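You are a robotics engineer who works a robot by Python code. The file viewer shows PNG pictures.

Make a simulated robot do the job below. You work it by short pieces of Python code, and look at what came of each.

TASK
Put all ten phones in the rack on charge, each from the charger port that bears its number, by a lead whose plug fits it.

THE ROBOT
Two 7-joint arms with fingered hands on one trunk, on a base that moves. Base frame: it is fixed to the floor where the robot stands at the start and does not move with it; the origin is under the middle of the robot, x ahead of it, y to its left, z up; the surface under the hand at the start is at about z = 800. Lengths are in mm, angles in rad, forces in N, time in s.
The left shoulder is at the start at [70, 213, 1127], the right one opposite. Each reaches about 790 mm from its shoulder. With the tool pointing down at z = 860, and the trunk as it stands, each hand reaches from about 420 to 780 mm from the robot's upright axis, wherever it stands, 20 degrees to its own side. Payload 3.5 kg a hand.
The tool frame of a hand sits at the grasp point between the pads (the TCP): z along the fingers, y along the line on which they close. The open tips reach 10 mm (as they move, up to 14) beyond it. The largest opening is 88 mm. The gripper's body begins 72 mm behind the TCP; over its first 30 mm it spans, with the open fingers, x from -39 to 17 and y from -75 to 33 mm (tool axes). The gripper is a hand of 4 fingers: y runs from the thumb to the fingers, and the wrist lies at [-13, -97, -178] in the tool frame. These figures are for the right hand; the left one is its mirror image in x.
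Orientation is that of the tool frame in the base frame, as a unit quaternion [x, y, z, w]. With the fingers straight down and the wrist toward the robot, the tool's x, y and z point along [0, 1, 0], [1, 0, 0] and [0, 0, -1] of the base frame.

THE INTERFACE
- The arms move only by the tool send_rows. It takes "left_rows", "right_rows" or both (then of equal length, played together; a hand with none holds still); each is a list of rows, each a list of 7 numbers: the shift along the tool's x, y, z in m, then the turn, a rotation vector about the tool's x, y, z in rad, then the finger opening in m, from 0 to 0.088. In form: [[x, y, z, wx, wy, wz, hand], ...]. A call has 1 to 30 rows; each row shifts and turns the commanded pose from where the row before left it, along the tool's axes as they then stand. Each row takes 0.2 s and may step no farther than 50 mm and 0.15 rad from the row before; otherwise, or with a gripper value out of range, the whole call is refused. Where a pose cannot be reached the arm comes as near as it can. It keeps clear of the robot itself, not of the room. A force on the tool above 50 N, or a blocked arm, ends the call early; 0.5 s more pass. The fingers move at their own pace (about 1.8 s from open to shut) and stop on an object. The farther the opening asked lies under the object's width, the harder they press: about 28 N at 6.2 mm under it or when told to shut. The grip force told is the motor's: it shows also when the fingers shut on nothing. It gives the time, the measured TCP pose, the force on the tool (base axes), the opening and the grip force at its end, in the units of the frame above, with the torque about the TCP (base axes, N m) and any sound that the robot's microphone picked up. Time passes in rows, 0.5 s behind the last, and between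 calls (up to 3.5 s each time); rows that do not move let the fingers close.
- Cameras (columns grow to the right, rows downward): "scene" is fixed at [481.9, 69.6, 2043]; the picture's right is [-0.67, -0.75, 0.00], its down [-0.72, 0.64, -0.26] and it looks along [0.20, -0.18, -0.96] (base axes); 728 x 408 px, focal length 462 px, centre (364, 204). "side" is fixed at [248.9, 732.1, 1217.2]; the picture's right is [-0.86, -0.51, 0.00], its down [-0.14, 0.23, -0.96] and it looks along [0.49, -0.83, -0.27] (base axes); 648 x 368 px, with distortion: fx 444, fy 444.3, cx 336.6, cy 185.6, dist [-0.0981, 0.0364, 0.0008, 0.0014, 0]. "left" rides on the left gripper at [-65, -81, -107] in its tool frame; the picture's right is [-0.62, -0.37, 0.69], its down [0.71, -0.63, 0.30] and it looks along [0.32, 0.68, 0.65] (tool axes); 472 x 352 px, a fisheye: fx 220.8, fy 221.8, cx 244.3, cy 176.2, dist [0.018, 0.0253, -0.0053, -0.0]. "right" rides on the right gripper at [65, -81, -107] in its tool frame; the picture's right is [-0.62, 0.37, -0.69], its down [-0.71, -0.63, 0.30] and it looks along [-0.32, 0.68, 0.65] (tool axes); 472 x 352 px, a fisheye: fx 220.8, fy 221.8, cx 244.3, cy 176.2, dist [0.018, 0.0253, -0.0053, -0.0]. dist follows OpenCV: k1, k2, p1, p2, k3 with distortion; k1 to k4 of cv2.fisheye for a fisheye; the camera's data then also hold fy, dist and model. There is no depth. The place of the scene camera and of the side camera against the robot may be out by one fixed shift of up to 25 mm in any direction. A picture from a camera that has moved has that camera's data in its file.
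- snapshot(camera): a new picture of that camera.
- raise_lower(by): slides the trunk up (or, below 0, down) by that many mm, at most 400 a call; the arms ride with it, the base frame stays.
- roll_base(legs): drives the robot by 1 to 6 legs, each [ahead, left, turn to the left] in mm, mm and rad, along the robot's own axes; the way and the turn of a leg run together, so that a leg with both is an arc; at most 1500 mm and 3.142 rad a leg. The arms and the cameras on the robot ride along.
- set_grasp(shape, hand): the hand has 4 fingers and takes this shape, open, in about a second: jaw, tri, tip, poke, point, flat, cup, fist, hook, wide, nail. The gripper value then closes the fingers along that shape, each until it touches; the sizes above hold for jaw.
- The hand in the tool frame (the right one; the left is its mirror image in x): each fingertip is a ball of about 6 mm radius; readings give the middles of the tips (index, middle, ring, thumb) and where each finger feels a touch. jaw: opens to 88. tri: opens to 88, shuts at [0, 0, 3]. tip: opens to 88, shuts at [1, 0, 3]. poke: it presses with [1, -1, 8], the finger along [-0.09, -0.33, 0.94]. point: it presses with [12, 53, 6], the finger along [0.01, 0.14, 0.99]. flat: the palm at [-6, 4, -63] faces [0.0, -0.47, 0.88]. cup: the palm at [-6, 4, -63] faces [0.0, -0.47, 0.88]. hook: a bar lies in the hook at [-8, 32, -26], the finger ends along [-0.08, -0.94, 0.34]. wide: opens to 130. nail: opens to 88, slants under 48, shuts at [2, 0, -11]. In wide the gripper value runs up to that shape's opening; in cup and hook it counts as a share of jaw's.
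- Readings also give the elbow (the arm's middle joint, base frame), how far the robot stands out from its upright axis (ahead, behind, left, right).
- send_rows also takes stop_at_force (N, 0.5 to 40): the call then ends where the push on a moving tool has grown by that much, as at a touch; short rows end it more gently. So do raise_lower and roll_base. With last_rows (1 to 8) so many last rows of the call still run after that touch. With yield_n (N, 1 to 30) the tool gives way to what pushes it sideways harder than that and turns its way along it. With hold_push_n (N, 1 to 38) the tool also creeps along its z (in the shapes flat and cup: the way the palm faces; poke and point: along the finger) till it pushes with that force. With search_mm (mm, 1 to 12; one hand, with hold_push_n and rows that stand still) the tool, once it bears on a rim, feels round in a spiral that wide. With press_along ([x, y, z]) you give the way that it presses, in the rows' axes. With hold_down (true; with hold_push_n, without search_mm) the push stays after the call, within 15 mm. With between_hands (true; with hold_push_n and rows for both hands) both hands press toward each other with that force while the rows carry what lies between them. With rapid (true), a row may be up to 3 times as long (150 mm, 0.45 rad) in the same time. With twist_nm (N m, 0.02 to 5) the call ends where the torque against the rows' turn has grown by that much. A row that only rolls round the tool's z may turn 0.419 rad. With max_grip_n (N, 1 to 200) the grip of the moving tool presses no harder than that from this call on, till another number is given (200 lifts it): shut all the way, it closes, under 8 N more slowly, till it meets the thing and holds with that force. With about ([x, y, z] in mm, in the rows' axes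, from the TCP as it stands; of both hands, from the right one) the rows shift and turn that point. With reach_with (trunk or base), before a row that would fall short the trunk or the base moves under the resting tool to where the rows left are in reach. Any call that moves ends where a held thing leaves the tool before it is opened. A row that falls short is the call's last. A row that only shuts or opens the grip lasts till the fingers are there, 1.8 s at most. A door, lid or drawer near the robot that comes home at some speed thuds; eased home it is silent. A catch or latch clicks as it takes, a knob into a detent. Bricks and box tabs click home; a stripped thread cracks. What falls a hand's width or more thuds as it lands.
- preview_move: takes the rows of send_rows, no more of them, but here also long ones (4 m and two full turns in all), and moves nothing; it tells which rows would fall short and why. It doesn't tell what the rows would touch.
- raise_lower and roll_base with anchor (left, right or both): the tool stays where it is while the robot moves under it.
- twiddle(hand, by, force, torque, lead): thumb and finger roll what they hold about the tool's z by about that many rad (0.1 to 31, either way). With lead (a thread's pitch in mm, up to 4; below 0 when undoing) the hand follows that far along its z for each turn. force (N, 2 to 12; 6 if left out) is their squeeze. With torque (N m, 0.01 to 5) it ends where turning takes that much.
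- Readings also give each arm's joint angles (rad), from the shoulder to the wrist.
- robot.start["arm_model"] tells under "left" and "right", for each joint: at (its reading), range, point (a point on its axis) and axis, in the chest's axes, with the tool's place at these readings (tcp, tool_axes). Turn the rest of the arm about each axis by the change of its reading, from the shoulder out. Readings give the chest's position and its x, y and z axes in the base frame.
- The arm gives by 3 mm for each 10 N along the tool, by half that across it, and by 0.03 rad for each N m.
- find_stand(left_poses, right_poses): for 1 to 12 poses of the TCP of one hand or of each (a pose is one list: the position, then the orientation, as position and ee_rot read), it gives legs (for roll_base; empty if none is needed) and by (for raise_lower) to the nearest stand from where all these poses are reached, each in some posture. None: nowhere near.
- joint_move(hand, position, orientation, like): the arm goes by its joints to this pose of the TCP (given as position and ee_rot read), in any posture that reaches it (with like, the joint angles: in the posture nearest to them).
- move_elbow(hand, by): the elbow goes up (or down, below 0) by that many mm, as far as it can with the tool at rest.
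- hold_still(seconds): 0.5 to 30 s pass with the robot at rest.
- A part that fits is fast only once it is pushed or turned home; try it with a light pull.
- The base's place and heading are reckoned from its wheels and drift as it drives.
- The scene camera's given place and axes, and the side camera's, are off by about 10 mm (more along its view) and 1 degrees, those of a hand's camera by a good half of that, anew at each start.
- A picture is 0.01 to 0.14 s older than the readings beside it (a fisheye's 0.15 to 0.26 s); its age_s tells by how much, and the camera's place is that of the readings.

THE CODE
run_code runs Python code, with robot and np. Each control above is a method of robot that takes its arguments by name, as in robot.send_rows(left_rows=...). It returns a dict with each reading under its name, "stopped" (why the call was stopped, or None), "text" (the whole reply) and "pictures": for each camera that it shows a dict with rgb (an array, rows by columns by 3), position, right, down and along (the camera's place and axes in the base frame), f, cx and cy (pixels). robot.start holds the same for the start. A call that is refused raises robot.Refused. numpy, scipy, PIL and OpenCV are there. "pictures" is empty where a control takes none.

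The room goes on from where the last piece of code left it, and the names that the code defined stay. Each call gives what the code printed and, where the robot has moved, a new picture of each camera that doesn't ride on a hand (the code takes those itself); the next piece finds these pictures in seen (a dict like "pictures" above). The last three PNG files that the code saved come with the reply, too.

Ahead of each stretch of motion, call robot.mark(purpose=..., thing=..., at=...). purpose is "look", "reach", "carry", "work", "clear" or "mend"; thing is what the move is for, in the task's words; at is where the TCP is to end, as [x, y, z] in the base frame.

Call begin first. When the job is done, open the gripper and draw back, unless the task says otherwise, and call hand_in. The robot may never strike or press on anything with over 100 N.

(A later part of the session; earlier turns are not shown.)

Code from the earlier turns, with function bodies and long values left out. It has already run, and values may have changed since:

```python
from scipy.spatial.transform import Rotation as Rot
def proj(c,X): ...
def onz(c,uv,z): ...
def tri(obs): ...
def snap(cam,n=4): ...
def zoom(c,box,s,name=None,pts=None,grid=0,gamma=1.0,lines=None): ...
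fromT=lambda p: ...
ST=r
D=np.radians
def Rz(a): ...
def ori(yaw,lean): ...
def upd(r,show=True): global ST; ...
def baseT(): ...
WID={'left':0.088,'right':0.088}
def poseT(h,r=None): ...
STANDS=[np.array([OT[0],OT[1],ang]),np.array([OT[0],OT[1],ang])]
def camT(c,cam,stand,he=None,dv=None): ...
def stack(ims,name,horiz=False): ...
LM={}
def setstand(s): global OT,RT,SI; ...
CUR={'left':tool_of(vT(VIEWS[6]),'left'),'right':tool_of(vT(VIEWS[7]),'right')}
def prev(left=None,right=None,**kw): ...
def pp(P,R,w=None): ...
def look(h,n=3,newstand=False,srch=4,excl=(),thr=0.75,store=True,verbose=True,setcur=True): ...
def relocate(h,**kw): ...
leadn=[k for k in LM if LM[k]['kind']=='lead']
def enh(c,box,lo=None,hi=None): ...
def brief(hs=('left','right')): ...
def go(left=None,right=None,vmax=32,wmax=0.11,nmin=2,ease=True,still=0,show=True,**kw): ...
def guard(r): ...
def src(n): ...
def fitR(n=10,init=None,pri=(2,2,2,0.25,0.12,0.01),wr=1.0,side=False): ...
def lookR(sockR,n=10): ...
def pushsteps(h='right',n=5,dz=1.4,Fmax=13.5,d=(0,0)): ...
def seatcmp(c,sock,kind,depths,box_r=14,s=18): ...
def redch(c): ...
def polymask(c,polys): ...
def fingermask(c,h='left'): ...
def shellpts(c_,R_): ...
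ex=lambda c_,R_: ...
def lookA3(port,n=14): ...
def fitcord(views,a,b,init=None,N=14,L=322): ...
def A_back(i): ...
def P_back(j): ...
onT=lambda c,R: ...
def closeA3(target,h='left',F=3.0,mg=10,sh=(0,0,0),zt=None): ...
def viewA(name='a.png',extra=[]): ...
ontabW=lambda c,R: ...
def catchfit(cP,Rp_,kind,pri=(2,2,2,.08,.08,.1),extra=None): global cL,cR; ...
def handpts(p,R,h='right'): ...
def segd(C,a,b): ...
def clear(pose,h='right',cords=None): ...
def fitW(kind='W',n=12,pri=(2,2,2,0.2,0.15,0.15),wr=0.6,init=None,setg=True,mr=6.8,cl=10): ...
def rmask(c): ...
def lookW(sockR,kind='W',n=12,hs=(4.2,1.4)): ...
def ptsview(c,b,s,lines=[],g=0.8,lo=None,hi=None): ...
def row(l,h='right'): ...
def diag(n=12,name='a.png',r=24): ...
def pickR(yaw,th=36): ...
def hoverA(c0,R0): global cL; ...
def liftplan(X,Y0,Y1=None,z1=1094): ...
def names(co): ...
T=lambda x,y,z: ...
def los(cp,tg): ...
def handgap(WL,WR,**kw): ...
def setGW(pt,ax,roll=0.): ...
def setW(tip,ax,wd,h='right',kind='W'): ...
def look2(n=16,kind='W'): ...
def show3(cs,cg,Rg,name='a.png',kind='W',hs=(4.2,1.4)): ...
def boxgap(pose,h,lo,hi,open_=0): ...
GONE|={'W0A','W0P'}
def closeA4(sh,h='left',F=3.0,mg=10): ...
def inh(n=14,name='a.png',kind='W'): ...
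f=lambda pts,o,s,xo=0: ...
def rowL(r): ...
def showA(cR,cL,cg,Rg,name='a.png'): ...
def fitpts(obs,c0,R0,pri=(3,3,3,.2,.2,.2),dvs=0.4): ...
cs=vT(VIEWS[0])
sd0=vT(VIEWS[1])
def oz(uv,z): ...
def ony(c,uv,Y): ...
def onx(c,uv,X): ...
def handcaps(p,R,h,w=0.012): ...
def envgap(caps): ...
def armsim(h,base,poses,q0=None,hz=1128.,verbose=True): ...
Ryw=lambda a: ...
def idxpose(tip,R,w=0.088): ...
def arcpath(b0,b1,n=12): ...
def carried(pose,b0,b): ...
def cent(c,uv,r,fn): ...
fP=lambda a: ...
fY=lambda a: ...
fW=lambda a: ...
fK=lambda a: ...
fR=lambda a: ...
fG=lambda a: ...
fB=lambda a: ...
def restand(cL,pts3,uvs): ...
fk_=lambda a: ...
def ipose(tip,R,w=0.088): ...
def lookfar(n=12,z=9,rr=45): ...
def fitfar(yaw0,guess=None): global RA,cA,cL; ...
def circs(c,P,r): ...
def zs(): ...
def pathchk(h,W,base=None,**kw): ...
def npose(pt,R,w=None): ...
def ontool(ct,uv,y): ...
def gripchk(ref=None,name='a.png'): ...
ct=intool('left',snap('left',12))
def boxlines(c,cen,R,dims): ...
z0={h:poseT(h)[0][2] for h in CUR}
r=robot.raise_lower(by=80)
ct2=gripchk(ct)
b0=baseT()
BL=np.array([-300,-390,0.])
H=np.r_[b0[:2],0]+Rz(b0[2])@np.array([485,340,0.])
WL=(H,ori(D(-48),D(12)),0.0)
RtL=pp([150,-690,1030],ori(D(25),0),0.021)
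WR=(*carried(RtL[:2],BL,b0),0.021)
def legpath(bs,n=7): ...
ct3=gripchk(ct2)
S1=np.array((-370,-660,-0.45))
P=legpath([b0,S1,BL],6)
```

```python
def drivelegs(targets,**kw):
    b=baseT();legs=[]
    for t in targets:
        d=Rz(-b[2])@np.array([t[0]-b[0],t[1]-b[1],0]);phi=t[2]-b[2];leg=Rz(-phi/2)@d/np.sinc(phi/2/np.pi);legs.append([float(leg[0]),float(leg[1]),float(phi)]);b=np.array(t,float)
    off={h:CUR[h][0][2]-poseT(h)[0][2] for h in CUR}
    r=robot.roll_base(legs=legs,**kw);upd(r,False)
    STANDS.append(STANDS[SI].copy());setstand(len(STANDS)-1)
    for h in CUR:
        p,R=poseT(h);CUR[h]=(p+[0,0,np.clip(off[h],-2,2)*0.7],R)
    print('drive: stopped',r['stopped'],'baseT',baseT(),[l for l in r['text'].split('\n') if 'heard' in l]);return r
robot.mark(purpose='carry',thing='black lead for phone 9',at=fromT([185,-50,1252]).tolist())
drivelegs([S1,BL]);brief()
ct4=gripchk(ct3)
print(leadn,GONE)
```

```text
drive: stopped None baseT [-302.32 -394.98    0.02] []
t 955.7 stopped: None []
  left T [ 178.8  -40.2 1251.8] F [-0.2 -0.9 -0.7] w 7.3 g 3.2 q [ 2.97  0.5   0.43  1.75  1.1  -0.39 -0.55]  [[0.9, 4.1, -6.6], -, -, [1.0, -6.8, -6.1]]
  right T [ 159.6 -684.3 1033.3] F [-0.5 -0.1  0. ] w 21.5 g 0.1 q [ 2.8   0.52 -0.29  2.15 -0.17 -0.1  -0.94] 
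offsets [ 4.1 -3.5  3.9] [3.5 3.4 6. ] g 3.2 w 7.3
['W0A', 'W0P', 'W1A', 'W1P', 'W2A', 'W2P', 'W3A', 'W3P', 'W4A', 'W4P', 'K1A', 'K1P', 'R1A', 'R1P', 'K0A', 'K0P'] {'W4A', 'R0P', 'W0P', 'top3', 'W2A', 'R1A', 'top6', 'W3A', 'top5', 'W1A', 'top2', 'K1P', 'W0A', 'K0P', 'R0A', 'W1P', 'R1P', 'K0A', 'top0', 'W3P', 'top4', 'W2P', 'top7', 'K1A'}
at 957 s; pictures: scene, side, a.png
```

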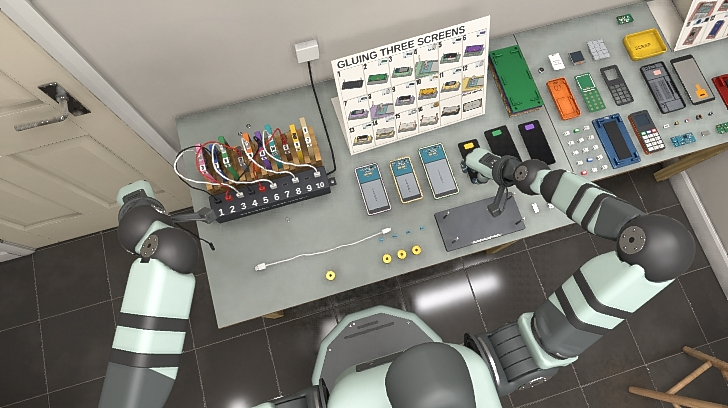

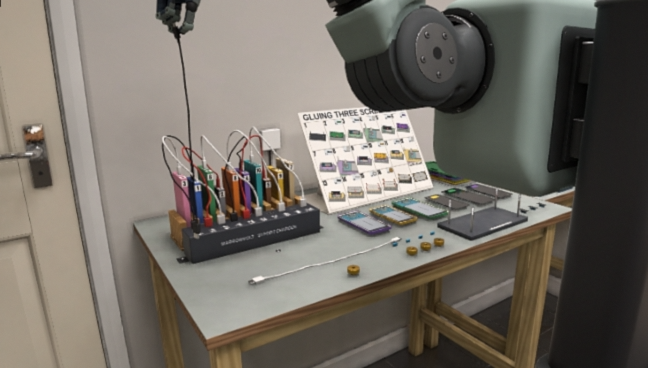

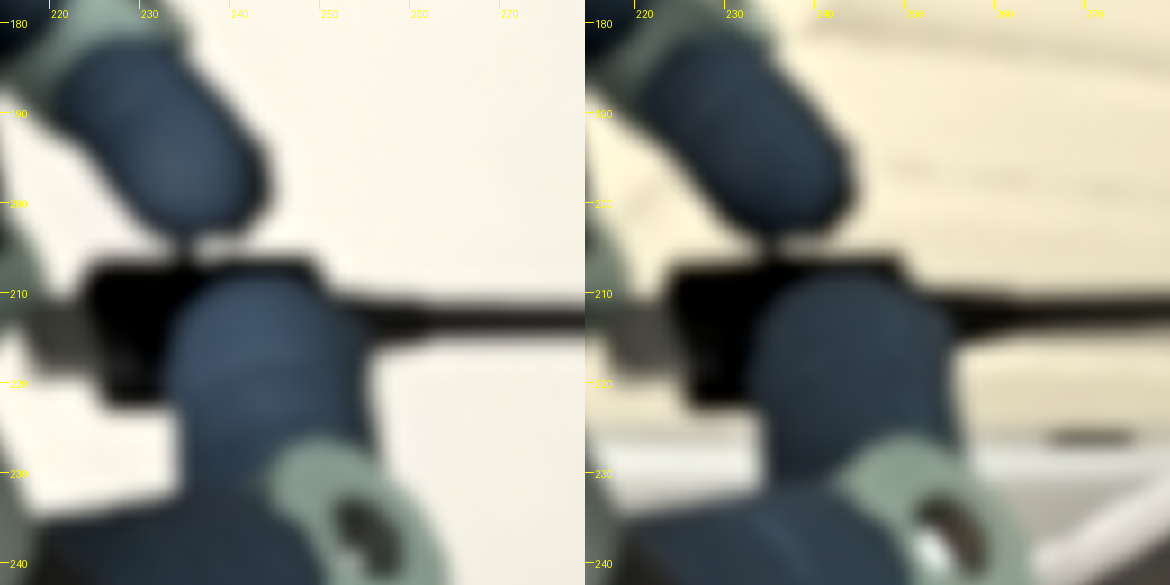

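```python
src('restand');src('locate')
cl=snap('left',4);cr=snap('right',4)
cLt=camT(cl,'left',STANDS[SI]);cRt=camT(cr,'right',STANDS[SI])
def showLM(c,s=2):
    uv=[proj(c,np.asarray(v[0] if isinstance(v,(tuple,list)) and not np.isscalar(v[0]) else v,float))[0] for k,v in LM.items() if k not in GONE]
    return zoom(c,(0,0,472,352),s,pts=uv)
print(type(next(iter(LM.values()))),next(iter(LM.items())))
```

```text
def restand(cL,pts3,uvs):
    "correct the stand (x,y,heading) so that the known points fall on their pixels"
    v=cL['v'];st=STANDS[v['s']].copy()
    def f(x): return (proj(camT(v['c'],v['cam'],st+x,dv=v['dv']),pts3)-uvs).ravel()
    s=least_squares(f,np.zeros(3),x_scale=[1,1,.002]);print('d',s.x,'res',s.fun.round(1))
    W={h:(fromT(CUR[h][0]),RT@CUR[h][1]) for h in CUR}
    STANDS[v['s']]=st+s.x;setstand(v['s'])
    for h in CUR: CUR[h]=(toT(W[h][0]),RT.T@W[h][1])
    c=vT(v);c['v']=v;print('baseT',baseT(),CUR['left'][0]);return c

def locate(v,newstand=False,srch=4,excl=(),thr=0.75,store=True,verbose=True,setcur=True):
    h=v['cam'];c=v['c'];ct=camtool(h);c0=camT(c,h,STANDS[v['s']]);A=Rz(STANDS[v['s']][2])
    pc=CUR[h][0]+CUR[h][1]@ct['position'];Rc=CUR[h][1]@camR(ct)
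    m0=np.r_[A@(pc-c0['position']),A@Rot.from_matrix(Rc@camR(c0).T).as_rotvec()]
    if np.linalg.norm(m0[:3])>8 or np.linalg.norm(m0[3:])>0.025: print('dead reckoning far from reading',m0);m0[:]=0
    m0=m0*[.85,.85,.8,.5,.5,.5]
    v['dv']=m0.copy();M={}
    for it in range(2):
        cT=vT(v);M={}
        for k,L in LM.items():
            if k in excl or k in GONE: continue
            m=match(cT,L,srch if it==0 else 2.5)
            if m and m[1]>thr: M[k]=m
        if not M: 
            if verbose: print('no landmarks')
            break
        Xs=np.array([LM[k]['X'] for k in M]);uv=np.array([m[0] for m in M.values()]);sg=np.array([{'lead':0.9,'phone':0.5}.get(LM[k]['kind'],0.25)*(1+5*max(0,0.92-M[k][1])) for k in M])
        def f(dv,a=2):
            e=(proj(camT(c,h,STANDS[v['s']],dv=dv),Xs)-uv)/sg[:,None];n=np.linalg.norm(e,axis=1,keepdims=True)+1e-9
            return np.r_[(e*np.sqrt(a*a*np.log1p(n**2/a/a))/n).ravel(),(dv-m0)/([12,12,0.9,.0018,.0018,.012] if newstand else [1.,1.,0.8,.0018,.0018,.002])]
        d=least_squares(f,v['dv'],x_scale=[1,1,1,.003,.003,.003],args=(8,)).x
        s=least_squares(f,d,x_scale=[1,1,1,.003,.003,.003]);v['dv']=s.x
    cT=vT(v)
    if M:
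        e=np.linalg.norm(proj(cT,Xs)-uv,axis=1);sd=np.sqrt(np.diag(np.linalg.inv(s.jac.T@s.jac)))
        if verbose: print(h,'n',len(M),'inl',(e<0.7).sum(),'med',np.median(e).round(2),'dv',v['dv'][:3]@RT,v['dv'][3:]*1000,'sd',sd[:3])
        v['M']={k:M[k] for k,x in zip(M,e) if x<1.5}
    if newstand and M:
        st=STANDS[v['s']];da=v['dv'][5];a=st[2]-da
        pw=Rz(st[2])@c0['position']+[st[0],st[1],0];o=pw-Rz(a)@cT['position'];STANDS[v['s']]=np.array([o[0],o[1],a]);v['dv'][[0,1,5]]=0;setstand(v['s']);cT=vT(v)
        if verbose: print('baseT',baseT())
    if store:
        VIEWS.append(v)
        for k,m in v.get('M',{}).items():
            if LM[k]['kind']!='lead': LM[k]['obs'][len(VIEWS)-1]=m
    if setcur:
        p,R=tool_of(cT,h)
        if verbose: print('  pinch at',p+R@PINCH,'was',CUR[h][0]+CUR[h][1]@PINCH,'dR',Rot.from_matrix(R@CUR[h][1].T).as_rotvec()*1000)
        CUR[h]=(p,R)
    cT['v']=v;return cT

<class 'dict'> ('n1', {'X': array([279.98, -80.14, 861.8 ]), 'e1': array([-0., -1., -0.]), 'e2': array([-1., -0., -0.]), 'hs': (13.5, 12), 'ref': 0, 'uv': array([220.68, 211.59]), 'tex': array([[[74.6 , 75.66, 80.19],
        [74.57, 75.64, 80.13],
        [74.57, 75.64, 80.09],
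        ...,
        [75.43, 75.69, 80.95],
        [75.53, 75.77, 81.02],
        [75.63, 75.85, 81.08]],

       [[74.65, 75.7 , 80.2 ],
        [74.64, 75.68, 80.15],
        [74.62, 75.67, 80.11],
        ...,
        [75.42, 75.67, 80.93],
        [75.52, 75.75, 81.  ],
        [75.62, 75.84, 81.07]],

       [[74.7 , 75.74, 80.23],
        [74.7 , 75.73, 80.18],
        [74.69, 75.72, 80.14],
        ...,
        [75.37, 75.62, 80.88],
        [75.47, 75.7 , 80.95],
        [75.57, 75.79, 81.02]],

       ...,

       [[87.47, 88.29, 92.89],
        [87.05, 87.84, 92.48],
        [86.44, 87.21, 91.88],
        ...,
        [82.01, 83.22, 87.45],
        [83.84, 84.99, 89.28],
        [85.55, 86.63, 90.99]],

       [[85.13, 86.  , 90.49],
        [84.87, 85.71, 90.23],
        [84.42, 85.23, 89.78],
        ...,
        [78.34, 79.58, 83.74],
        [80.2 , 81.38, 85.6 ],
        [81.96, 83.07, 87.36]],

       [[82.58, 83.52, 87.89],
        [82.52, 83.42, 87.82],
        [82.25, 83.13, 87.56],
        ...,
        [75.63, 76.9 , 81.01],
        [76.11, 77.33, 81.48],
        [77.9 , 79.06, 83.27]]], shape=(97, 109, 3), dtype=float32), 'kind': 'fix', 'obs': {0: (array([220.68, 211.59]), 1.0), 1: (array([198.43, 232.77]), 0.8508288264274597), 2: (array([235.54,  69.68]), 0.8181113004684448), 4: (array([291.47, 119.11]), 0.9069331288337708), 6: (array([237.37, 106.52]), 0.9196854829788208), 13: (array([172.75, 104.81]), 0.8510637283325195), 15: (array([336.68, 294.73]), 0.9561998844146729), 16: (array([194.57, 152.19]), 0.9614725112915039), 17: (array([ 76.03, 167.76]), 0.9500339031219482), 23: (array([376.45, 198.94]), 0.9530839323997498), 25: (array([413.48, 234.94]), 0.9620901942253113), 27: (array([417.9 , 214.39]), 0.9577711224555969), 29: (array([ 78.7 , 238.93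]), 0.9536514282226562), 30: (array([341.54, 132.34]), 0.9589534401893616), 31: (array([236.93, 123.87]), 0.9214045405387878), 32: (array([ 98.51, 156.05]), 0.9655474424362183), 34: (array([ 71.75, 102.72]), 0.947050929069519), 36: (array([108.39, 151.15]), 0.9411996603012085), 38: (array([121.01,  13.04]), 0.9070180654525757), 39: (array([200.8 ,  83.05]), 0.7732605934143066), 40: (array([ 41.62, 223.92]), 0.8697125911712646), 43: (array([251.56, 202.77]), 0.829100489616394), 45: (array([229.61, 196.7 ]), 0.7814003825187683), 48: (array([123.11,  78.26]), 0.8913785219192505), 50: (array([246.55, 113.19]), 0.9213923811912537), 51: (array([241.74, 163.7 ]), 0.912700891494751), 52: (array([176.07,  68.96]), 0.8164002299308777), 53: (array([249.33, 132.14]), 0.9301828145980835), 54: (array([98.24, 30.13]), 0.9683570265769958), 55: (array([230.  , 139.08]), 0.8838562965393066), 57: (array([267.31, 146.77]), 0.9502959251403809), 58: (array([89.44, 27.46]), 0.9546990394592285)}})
at 957 s; pictures: none, as the robot has not moved
```

```python
def showLM(c,s=2):
    uv=[proj(c,v['X'])[0] for k,v in LM.items() if k not in GONE]
    return zoom(c,(0,0,472,352),s,pts=uv)
stack([showLM(cLt),showLM(cRt)],'a.png',True)
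print([k for k in LM if k not in GONE])
```

```text
['n1', 'n2', 'n3', 'n4', 'n5', 'n6', 'n7', 'n8', 'n9', 'n10', 'nut0', 'nut1', 'nut2', 'nut3', 'ring', 'sp0', 'sp1', 'sp2', 'sp3', 'W4P', 'top1', 'top8', 'top9', 'screwR', 'fl0', 'lab0', 'lab2', 'lab3', 'lab4', 'lab5', 'lab6', 'lab7', 'lab8', 'lab9', 'lab1', 'txt0', 'txt1', 'txt2', 'txt3']
at 957 s; pictures: a.png
```

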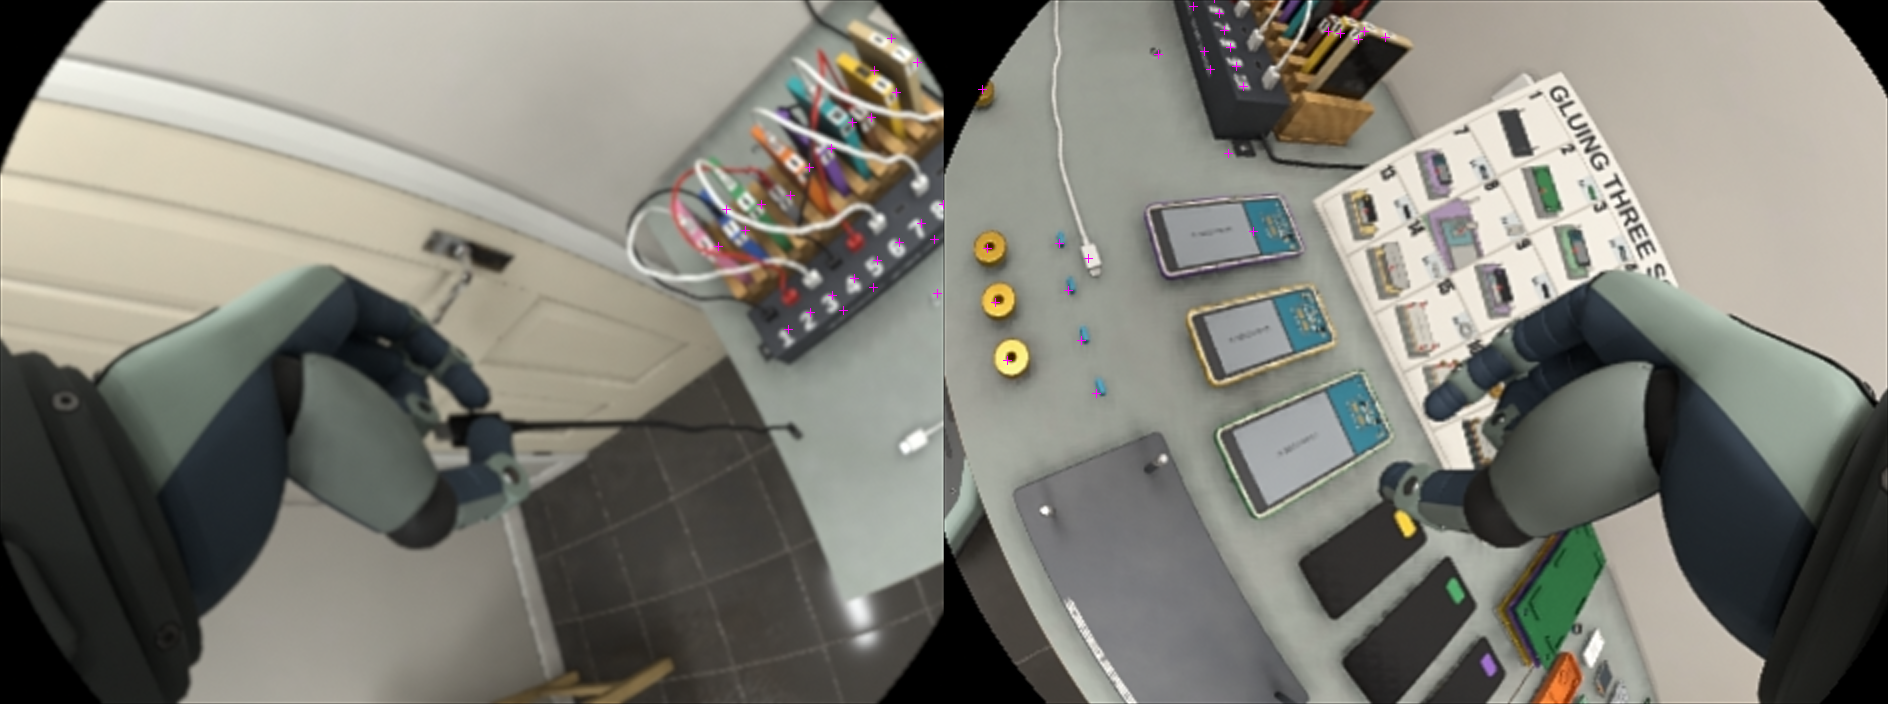

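```python
cR=relocate('right',excl=leadn,srch=14)
cL=look('left',6,excl=leadn,srch=8)
s=snap('side',4);sc=snap('scene',4);csn=dict(cs,rgb=sc['rgb']);sdn=dict(sd0,rgb=s['rgb'])
print(ST['t'])
stack([zoom(enh(sdn,(170,140,215,200)),(170,140,215,200),12,grid=10),zoom(enh(csn,(190,220,235,265)),(190,220,235,265),12,grid=10),zoom(enh(cL,(375,195,420,240)),(375,195,420,240),12,grid=10)],'a.png',True)
```

```text
right n 14 inl 14 med 0.12 dv [-3.73 -1.84 -0.1 ] [  0.72   2.99 -17.58] sd [0.54 0.63 0.6 ]
baseT [-301.23 -390.51    0.  ]
  pinch at [ 153.62 -690.8  1029.07] was [ 159.02 -684.58 1030.13] dR [  0.02  -0.36 -17.14]
left n 16 inl 14 med 0.23 dv [-0.85  0.05 -1.81] [-1.81  2.41 -0.56] sd [0.69 0.68 0.67]
  pinch at [ 184.9   -45.81 1247.63] was [ 185.12  -43.66 1247.11] dR [-1.48  0.34 -3.15]
955.7
at 957 s; pictures: a.png
```

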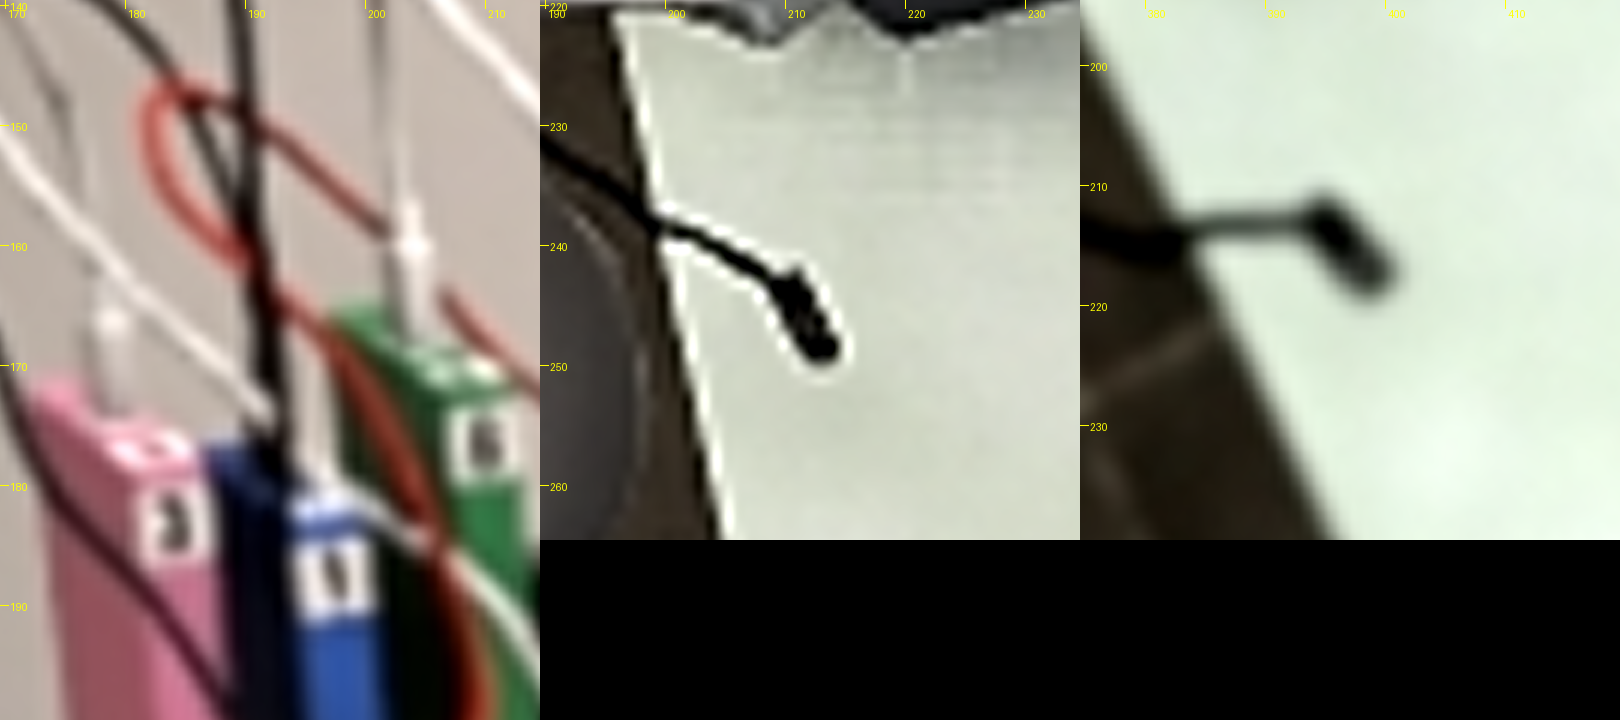

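```python
a_tip,e=tri([(csn,(213.2,249)),(cL,(399,218))]);a_back,e2=tri([(csn,(210.3,244)),(cL,(395,213))]);print(a_tip,e,a_back,e2)
print(proj(sdn,a_tip),proj(sdn,a_back))
b=(172,195,217,250)
stack([zoom(enh(sdn,b),b,12,grid=10,pts=[proj(sdn,a_tip)[0],proj(sdn,a_back)[0]]),zoom(enh(cL,(375,195,420,240),lo=0,hi=120),(385,203,410,228),24,grid=5),zoom(enh(csn,(190,220,235,265),lo=0,hi=120),(200,235,225,260),24,grid=5)],'a.png',True)
```

```text
[179.06 -48.62 894.93] [array([-0.3,  0.1]), array([ 0.3, -0.2])] [188.7  -49.69 913.81] [array([-0.,  0.]), array([ 0., -0.])]
[[196.62 236.71]] [[194.68 225.58]]
at 957 s; pictures: a.png
```

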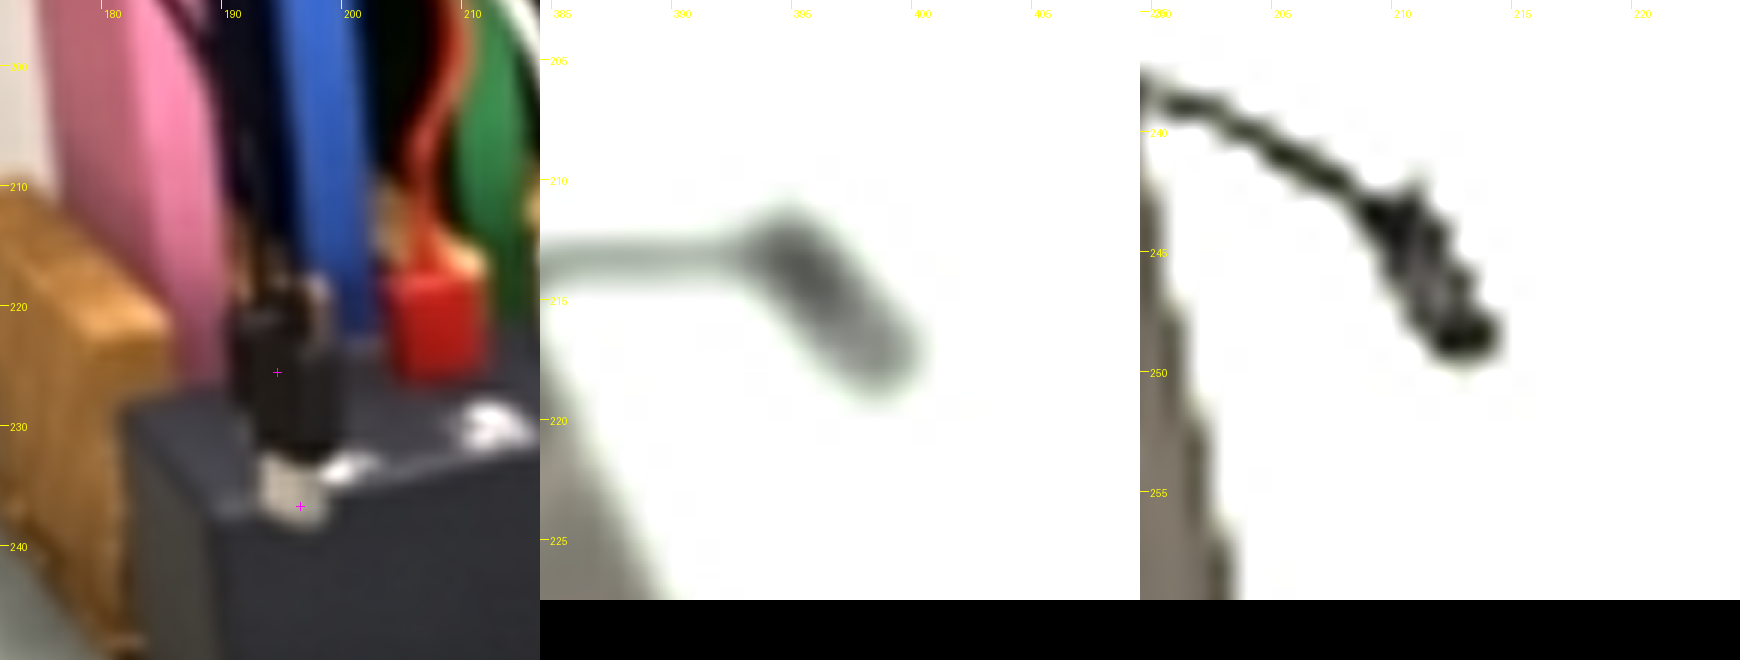

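```python
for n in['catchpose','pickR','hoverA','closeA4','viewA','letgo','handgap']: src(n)
p,R=CUR['left'];print(p,Rot.from_matrix(R).as_euler('xyz'))
def layW(dz=0):
    Y0=-49
    pts=[(-8,1158,14,12),(-34,1140,10,13),(-100,1097,6,17),(-195,1015,3,23),(-285,920,0,30),(-342,855,0,35),(-360,826,0,36)]
    return [(np.array([185,Y0+dy,z+dz],float),ori(D(yw),D(l)),0.0) for dy,z,yw,l in pts]
sv=dict(CUR);W=layW(80)
prev(left=W,vmax=26)
o,q=armsim('left',baseT(),[w[:2] for w in layW()])
for w in layW()[-3:]: print(handgap(w[:2],(CUR['right'][0]-[0,0,80],CUR['right'][1])))
```

```text
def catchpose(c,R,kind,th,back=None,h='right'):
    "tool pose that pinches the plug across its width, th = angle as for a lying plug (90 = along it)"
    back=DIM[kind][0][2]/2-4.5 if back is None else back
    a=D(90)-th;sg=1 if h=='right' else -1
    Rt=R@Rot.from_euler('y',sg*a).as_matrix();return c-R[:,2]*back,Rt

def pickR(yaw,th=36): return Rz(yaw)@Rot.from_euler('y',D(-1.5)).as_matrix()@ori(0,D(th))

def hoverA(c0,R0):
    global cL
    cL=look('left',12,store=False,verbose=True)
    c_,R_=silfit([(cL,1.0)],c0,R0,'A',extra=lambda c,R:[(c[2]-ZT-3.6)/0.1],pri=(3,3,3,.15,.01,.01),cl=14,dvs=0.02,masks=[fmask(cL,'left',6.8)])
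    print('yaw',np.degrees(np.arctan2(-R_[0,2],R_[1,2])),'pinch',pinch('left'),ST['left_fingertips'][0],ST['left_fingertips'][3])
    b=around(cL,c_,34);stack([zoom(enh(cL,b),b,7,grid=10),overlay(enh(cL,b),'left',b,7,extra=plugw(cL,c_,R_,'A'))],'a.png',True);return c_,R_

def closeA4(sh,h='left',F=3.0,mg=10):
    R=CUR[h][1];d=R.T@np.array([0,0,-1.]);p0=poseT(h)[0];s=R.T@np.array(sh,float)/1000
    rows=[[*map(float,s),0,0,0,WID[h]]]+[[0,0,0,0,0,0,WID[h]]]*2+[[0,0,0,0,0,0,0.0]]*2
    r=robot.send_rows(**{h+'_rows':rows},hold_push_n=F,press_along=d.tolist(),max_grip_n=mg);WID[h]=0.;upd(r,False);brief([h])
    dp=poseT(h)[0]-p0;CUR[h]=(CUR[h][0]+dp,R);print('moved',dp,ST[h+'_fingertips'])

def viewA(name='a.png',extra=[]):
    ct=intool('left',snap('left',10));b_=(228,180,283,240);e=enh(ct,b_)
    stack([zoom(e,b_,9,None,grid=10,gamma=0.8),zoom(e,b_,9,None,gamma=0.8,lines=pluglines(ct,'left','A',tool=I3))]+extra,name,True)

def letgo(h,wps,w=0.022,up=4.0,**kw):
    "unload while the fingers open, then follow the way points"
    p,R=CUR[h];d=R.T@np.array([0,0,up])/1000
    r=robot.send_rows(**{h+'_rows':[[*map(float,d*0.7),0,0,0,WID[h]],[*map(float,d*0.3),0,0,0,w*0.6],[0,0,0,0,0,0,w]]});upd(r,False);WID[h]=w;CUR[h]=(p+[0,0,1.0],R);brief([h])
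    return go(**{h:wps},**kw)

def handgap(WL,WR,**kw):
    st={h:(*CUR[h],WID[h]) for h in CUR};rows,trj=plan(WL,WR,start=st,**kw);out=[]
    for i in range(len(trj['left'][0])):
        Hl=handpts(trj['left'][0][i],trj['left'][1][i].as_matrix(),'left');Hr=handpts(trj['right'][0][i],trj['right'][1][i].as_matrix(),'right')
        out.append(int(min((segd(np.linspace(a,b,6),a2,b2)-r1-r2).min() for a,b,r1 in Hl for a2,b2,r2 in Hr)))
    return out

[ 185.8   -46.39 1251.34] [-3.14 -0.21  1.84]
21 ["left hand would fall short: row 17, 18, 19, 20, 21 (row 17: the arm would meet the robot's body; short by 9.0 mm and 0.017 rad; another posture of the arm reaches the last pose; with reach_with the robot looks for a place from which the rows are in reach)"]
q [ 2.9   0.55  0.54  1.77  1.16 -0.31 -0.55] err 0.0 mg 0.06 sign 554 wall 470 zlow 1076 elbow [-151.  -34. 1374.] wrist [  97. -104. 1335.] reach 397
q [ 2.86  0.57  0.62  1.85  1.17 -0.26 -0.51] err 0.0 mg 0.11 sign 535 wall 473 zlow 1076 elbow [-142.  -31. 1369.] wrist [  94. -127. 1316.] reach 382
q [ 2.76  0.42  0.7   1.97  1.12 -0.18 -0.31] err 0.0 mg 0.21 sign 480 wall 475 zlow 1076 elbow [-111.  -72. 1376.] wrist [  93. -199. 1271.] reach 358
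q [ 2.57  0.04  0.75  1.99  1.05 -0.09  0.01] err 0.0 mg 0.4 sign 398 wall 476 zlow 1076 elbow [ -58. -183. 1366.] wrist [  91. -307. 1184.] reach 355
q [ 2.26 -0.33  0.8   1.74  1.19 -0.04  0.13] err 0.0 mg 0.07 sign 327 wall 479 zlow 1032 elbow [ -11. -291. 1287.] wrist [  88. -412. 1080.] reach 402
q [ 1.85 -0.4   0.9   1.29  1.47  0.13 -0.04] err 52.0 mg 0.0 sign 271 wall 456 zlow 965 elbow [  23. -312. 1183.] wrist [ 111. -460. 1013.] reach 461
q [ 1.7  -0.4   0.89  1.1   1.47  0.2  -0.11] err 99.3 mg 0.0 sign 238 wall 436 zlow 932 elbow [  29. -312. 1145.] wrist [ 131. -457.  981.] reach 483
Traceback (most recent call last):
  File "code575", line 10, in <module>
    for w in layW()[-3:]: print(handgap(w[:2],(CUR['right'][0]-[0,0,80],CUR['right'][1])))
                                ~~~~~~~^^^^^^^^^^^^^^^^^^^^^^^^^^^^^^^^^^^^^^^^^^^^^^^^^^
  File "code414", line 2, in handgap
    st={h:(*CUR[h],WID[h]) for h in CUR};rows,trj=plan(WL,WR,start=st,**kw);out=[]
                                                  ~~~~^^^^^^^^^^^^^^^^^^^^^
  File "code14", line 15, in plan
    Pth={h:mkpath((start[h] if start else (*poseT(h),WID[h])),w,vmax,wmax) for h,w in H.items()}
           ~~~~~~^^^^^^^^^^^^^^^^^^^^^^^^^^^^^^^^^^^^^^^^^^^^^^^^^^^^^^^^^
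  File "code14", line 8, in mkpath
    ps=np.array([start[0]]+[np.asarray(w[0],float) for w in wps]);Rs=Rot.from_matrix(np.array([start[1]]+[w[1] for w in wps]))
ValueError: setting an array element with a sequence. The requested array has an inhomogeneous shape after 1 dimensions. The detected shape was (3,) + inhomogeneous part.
at 957 s; pictures: scene, side
```

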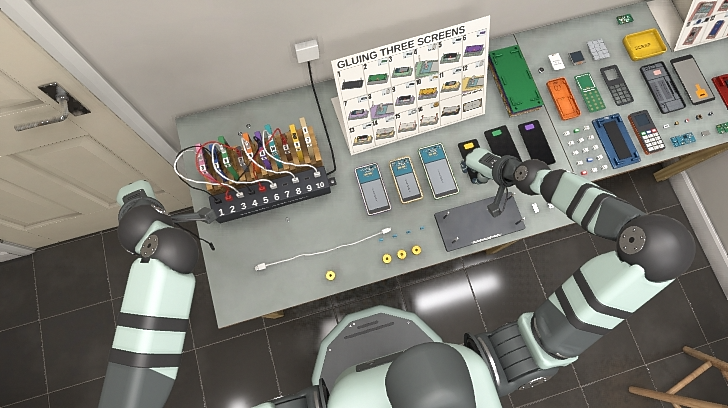

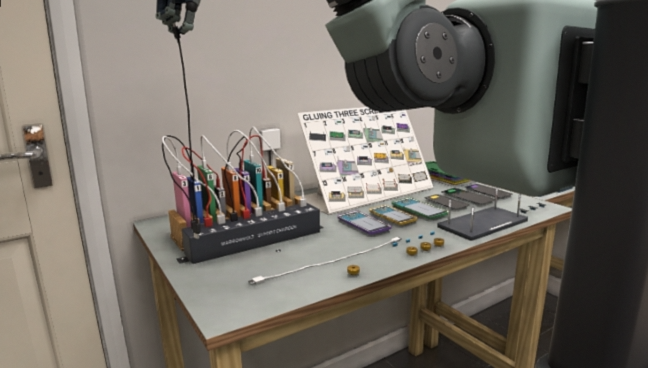

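```python
def layW(dz=0,yw1=0,l1=20,X1=185):
    Y0=-49
    pts=[(-8,1158,0.),(-34,1140,.1),(-100,1097,.3),(-195,1015,.55),(-285,920,.8),(-340,858,.95),(-356,830,1.)]
    return [(np.array([185+(X1-185)*t,Y0+dy,z+dz],float),ori(D(15+(yw1-15)*t),D(12+(l1-12)*t)),0.0) for dy,z,t in pts]
for yw1,l1 in[(0,12),(0,20),(-15,20),(-15,28),(-25,30)]:
    o,q=armsim('left',baseT(),[w[:2] for w in layW(0,yw1,l1)],verbose=False);print(yw1,l1,'err',o[:,0].max().round(1),'mg',o[:,1].min().round(2),q.round(2))
    prev(left=layW(80,yw1,l1),vmax=26)
```

```text
0 12 err 0.0 mg 0.06 [ 1.91 -0.25  0.91  1.6   1.16  0.27  0.21]
21 ['every row is in reach']
0 20 err 0.0 mg 0.02 [ 1.91 -0.38  0.86  1.49  1.23  0.16  0.16]
21 ['every row is in reach']
-15 20 err 0.0 mg 0.06 [ 1.89 -0.23  0.94  1.64  1.16  0.38 -0.07]
21 ['every row is in reach']
-15 28 err 0.0 mg 0.04 [ 1.89 -0.37  0.88  1.55  1.24  0.32 -0.06]
21 ['every row is in reach']
-25 30 err 0.0 mg 0.06 [ 1.88 -0.29  0.92  1.64  1.21  0.46 -0.22]
21 ['every row is in reach']
at 957 s; pictures: scene, side
```

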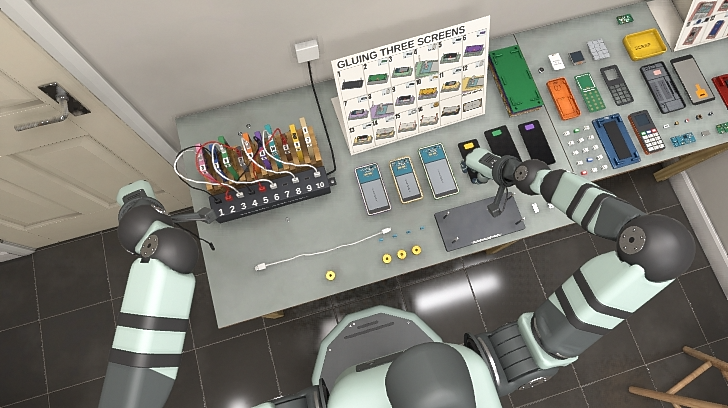

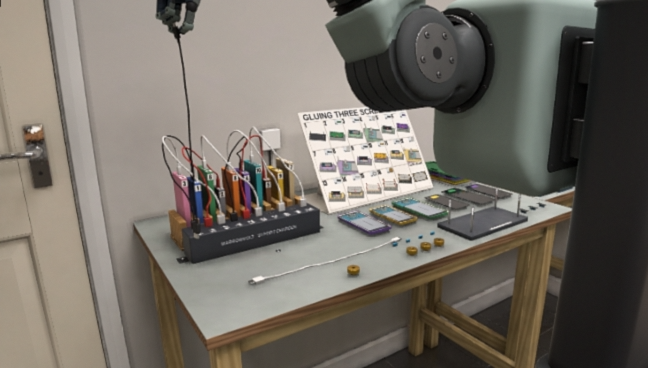

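```python
W=layW(0,-8,22)
robot.mark(purpose='carry',thing='black lead for phone 9',at=fromT(W[-1][0]).tolist())
z0={h:poseT(h)[0][2] for h in CUR}
r=robot.raise_lower(by=-80);upd(r,False)
for h in CUR: CUR[h]=(CUR[h][0]+[0,0,poseT(h)[0][2]-z0[h]],CUR[h][1])
print(CUR['left'][0],r['stopped'],ST['chest position'])
r=go(left=W,vmax=26,stop_at_force=None) if False else go(left=W,vmax=26)
c=gripchk(ct4)
cL=look('left',6,excl=leadn,store=False)
zoom(cL,(0,0,472,352),3,name='b.png')
```

```text
[ 185.8   -46.39 1172.74] None [292.3, 101.9, 1129.1]
t 963.2 stopped: None []
  left T [ 187.2 -404.2  831.8] F [-0.6 -1.2  1.8] w 0.0 g 5.2 q [ 1.94 -0.35  0.86  1.58  1.19  0.24  0.09] 
left n 5 inl 5 med 0.28 dv [-2.76 -2.17  1.02] [ 0.77 -1.77 -0.18] sd [0.46 0.46 0.41]
  pinch at [ 182.73 -403.68  828.08] was [ 184.5  -403.49  826.48] dR [4.   0.29 1.11]
at 963 s; pictures: scene, side, a.png, b.png
```

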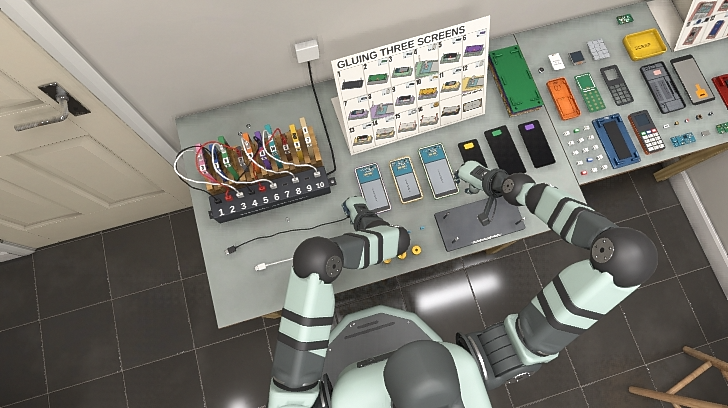

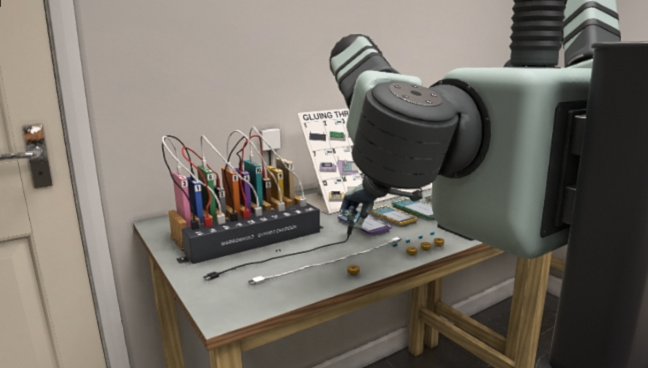

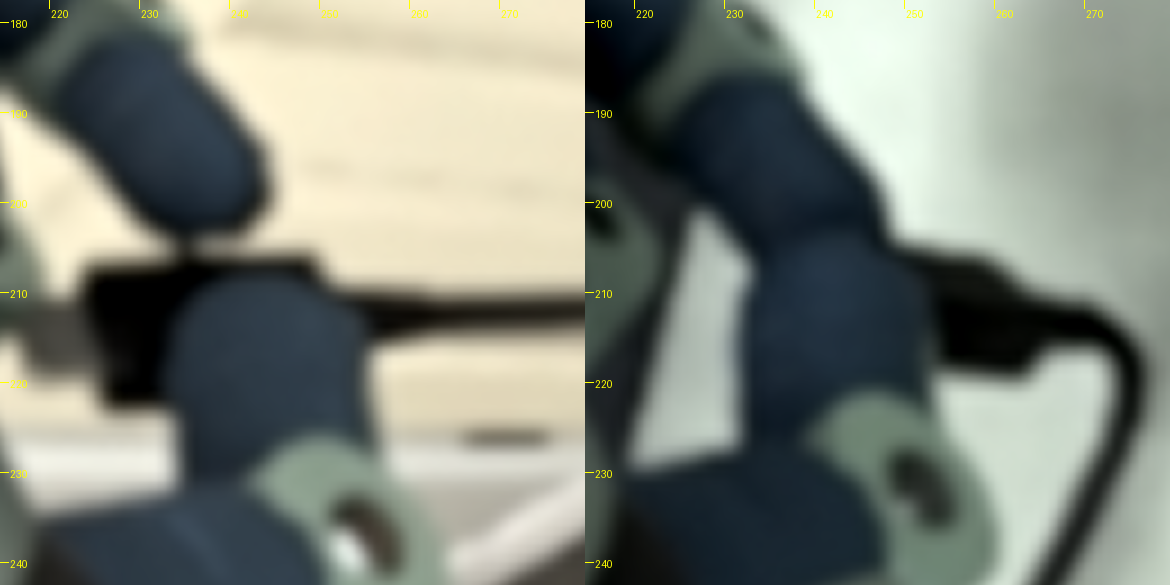

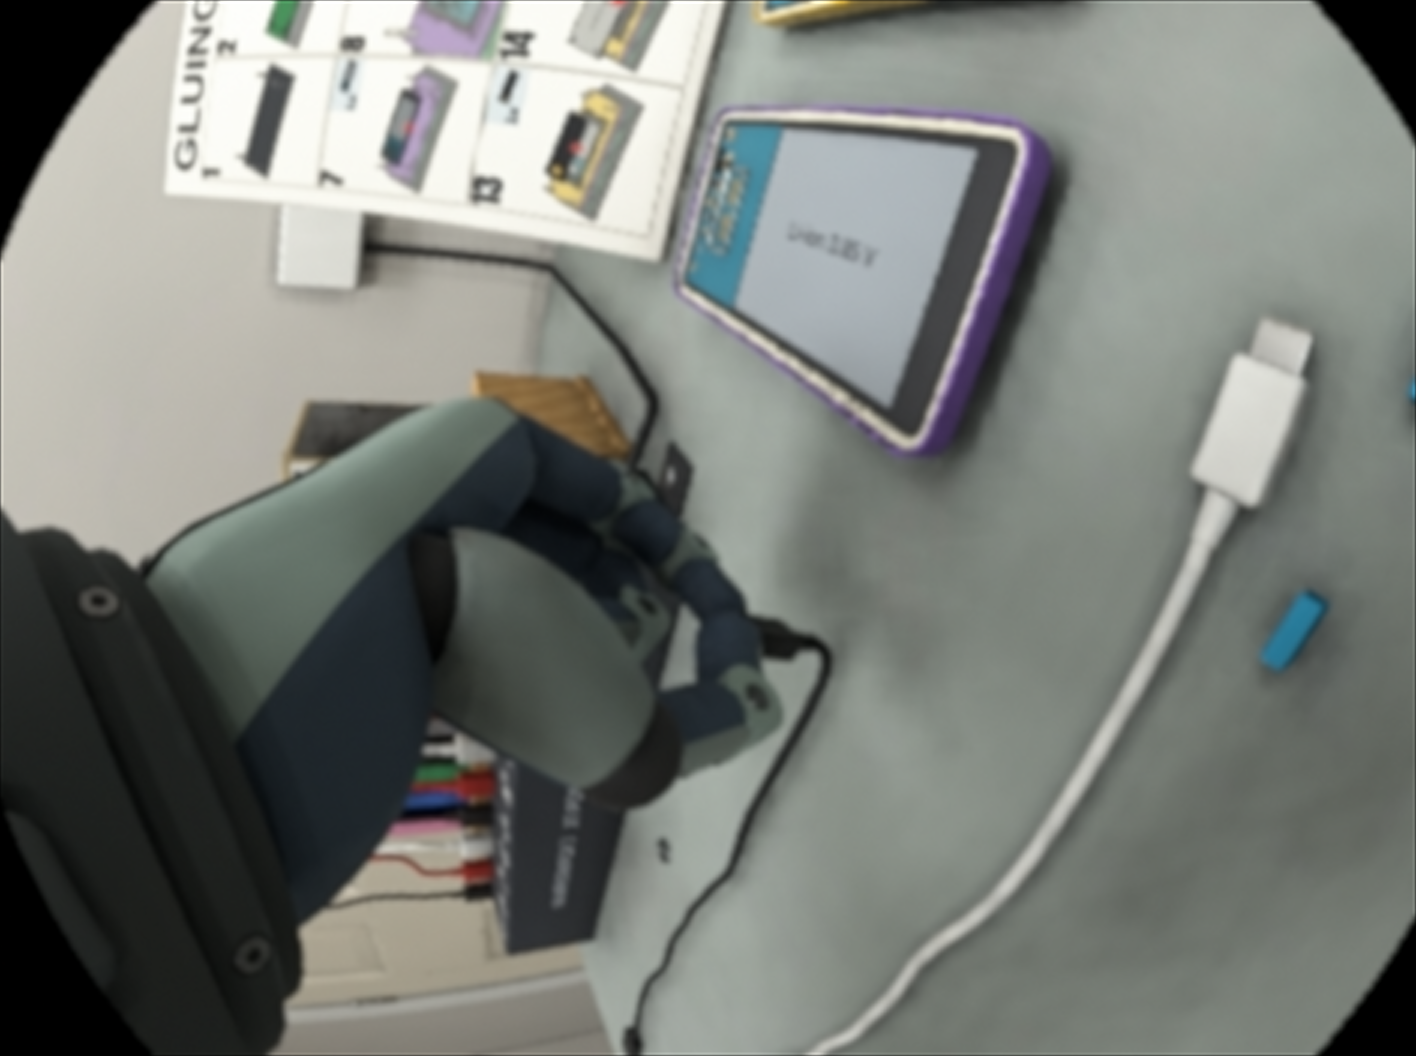

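```python
sc=snap('scene',4);s=snap('side',4);csn=dict(cs,rgb=sc['rgb']);sdn=dict(sd0,rgb=s['rgb'])
print(onz(csn,(230.5,250),804),onz(csn,(226,252),803),onz(csn,(235,247.5),804))
p,R=CUR['left']
W=[(p+[0,-4,32],R,0.01),(np.array([185,-330,885.]),ori(D(-3),D(26)),0.02),pp([178,-130,868],pickR(D(8)),0.03)]
prev(left=W)
robot.mark(purpose='reach',thing='large plug of the black lead for phone 9',at=fromT(W[-1][0]).tolist())
go(left=W)
r=robot.set_grasp(shape='tip',hand='left');upd(r,False);WID['left']=0.088;brief(['left'])
cL=look('left',8,excl=leadn,store=False)
zoom(cL,(0,0,472,352),3,name='b.png')
```

```text
[[186.06 -71.16 804.  ]] [[184.3  -58.17 803.  ]] [[189.41 -84.25 804.  ]]
12 ['every row is in reach']
t 966.1 stopped: None []
  left T [ 182.  -130.7  867.9] F [-0.1  0.3 -0.1] w 28.4 g 0.0 q [2.13 0.04 0.51 2.01 1.2  0.34 0.18] 
t 967.0 stopped: None []
  left T [ 182.  -131.   868.2] F [-0.9  0.1 -0.2] w 80.8 g 0.0 q [2.13 0.04 0.51 2.01 1.2  0.34 0.18] 
left n 10 inl 9 med 0.35 dv [-2.11 -2.83  1.69] [ 0.07  0.77 -2.15] sd [0.36 0.34 0.35]
  pinch at [ 179.65 -130.74  865.38] was [ 178. -130.  868.] dR [-0.36  2.36 -0.6 ]
at 967 s; pictures: scene, side, b.png
```

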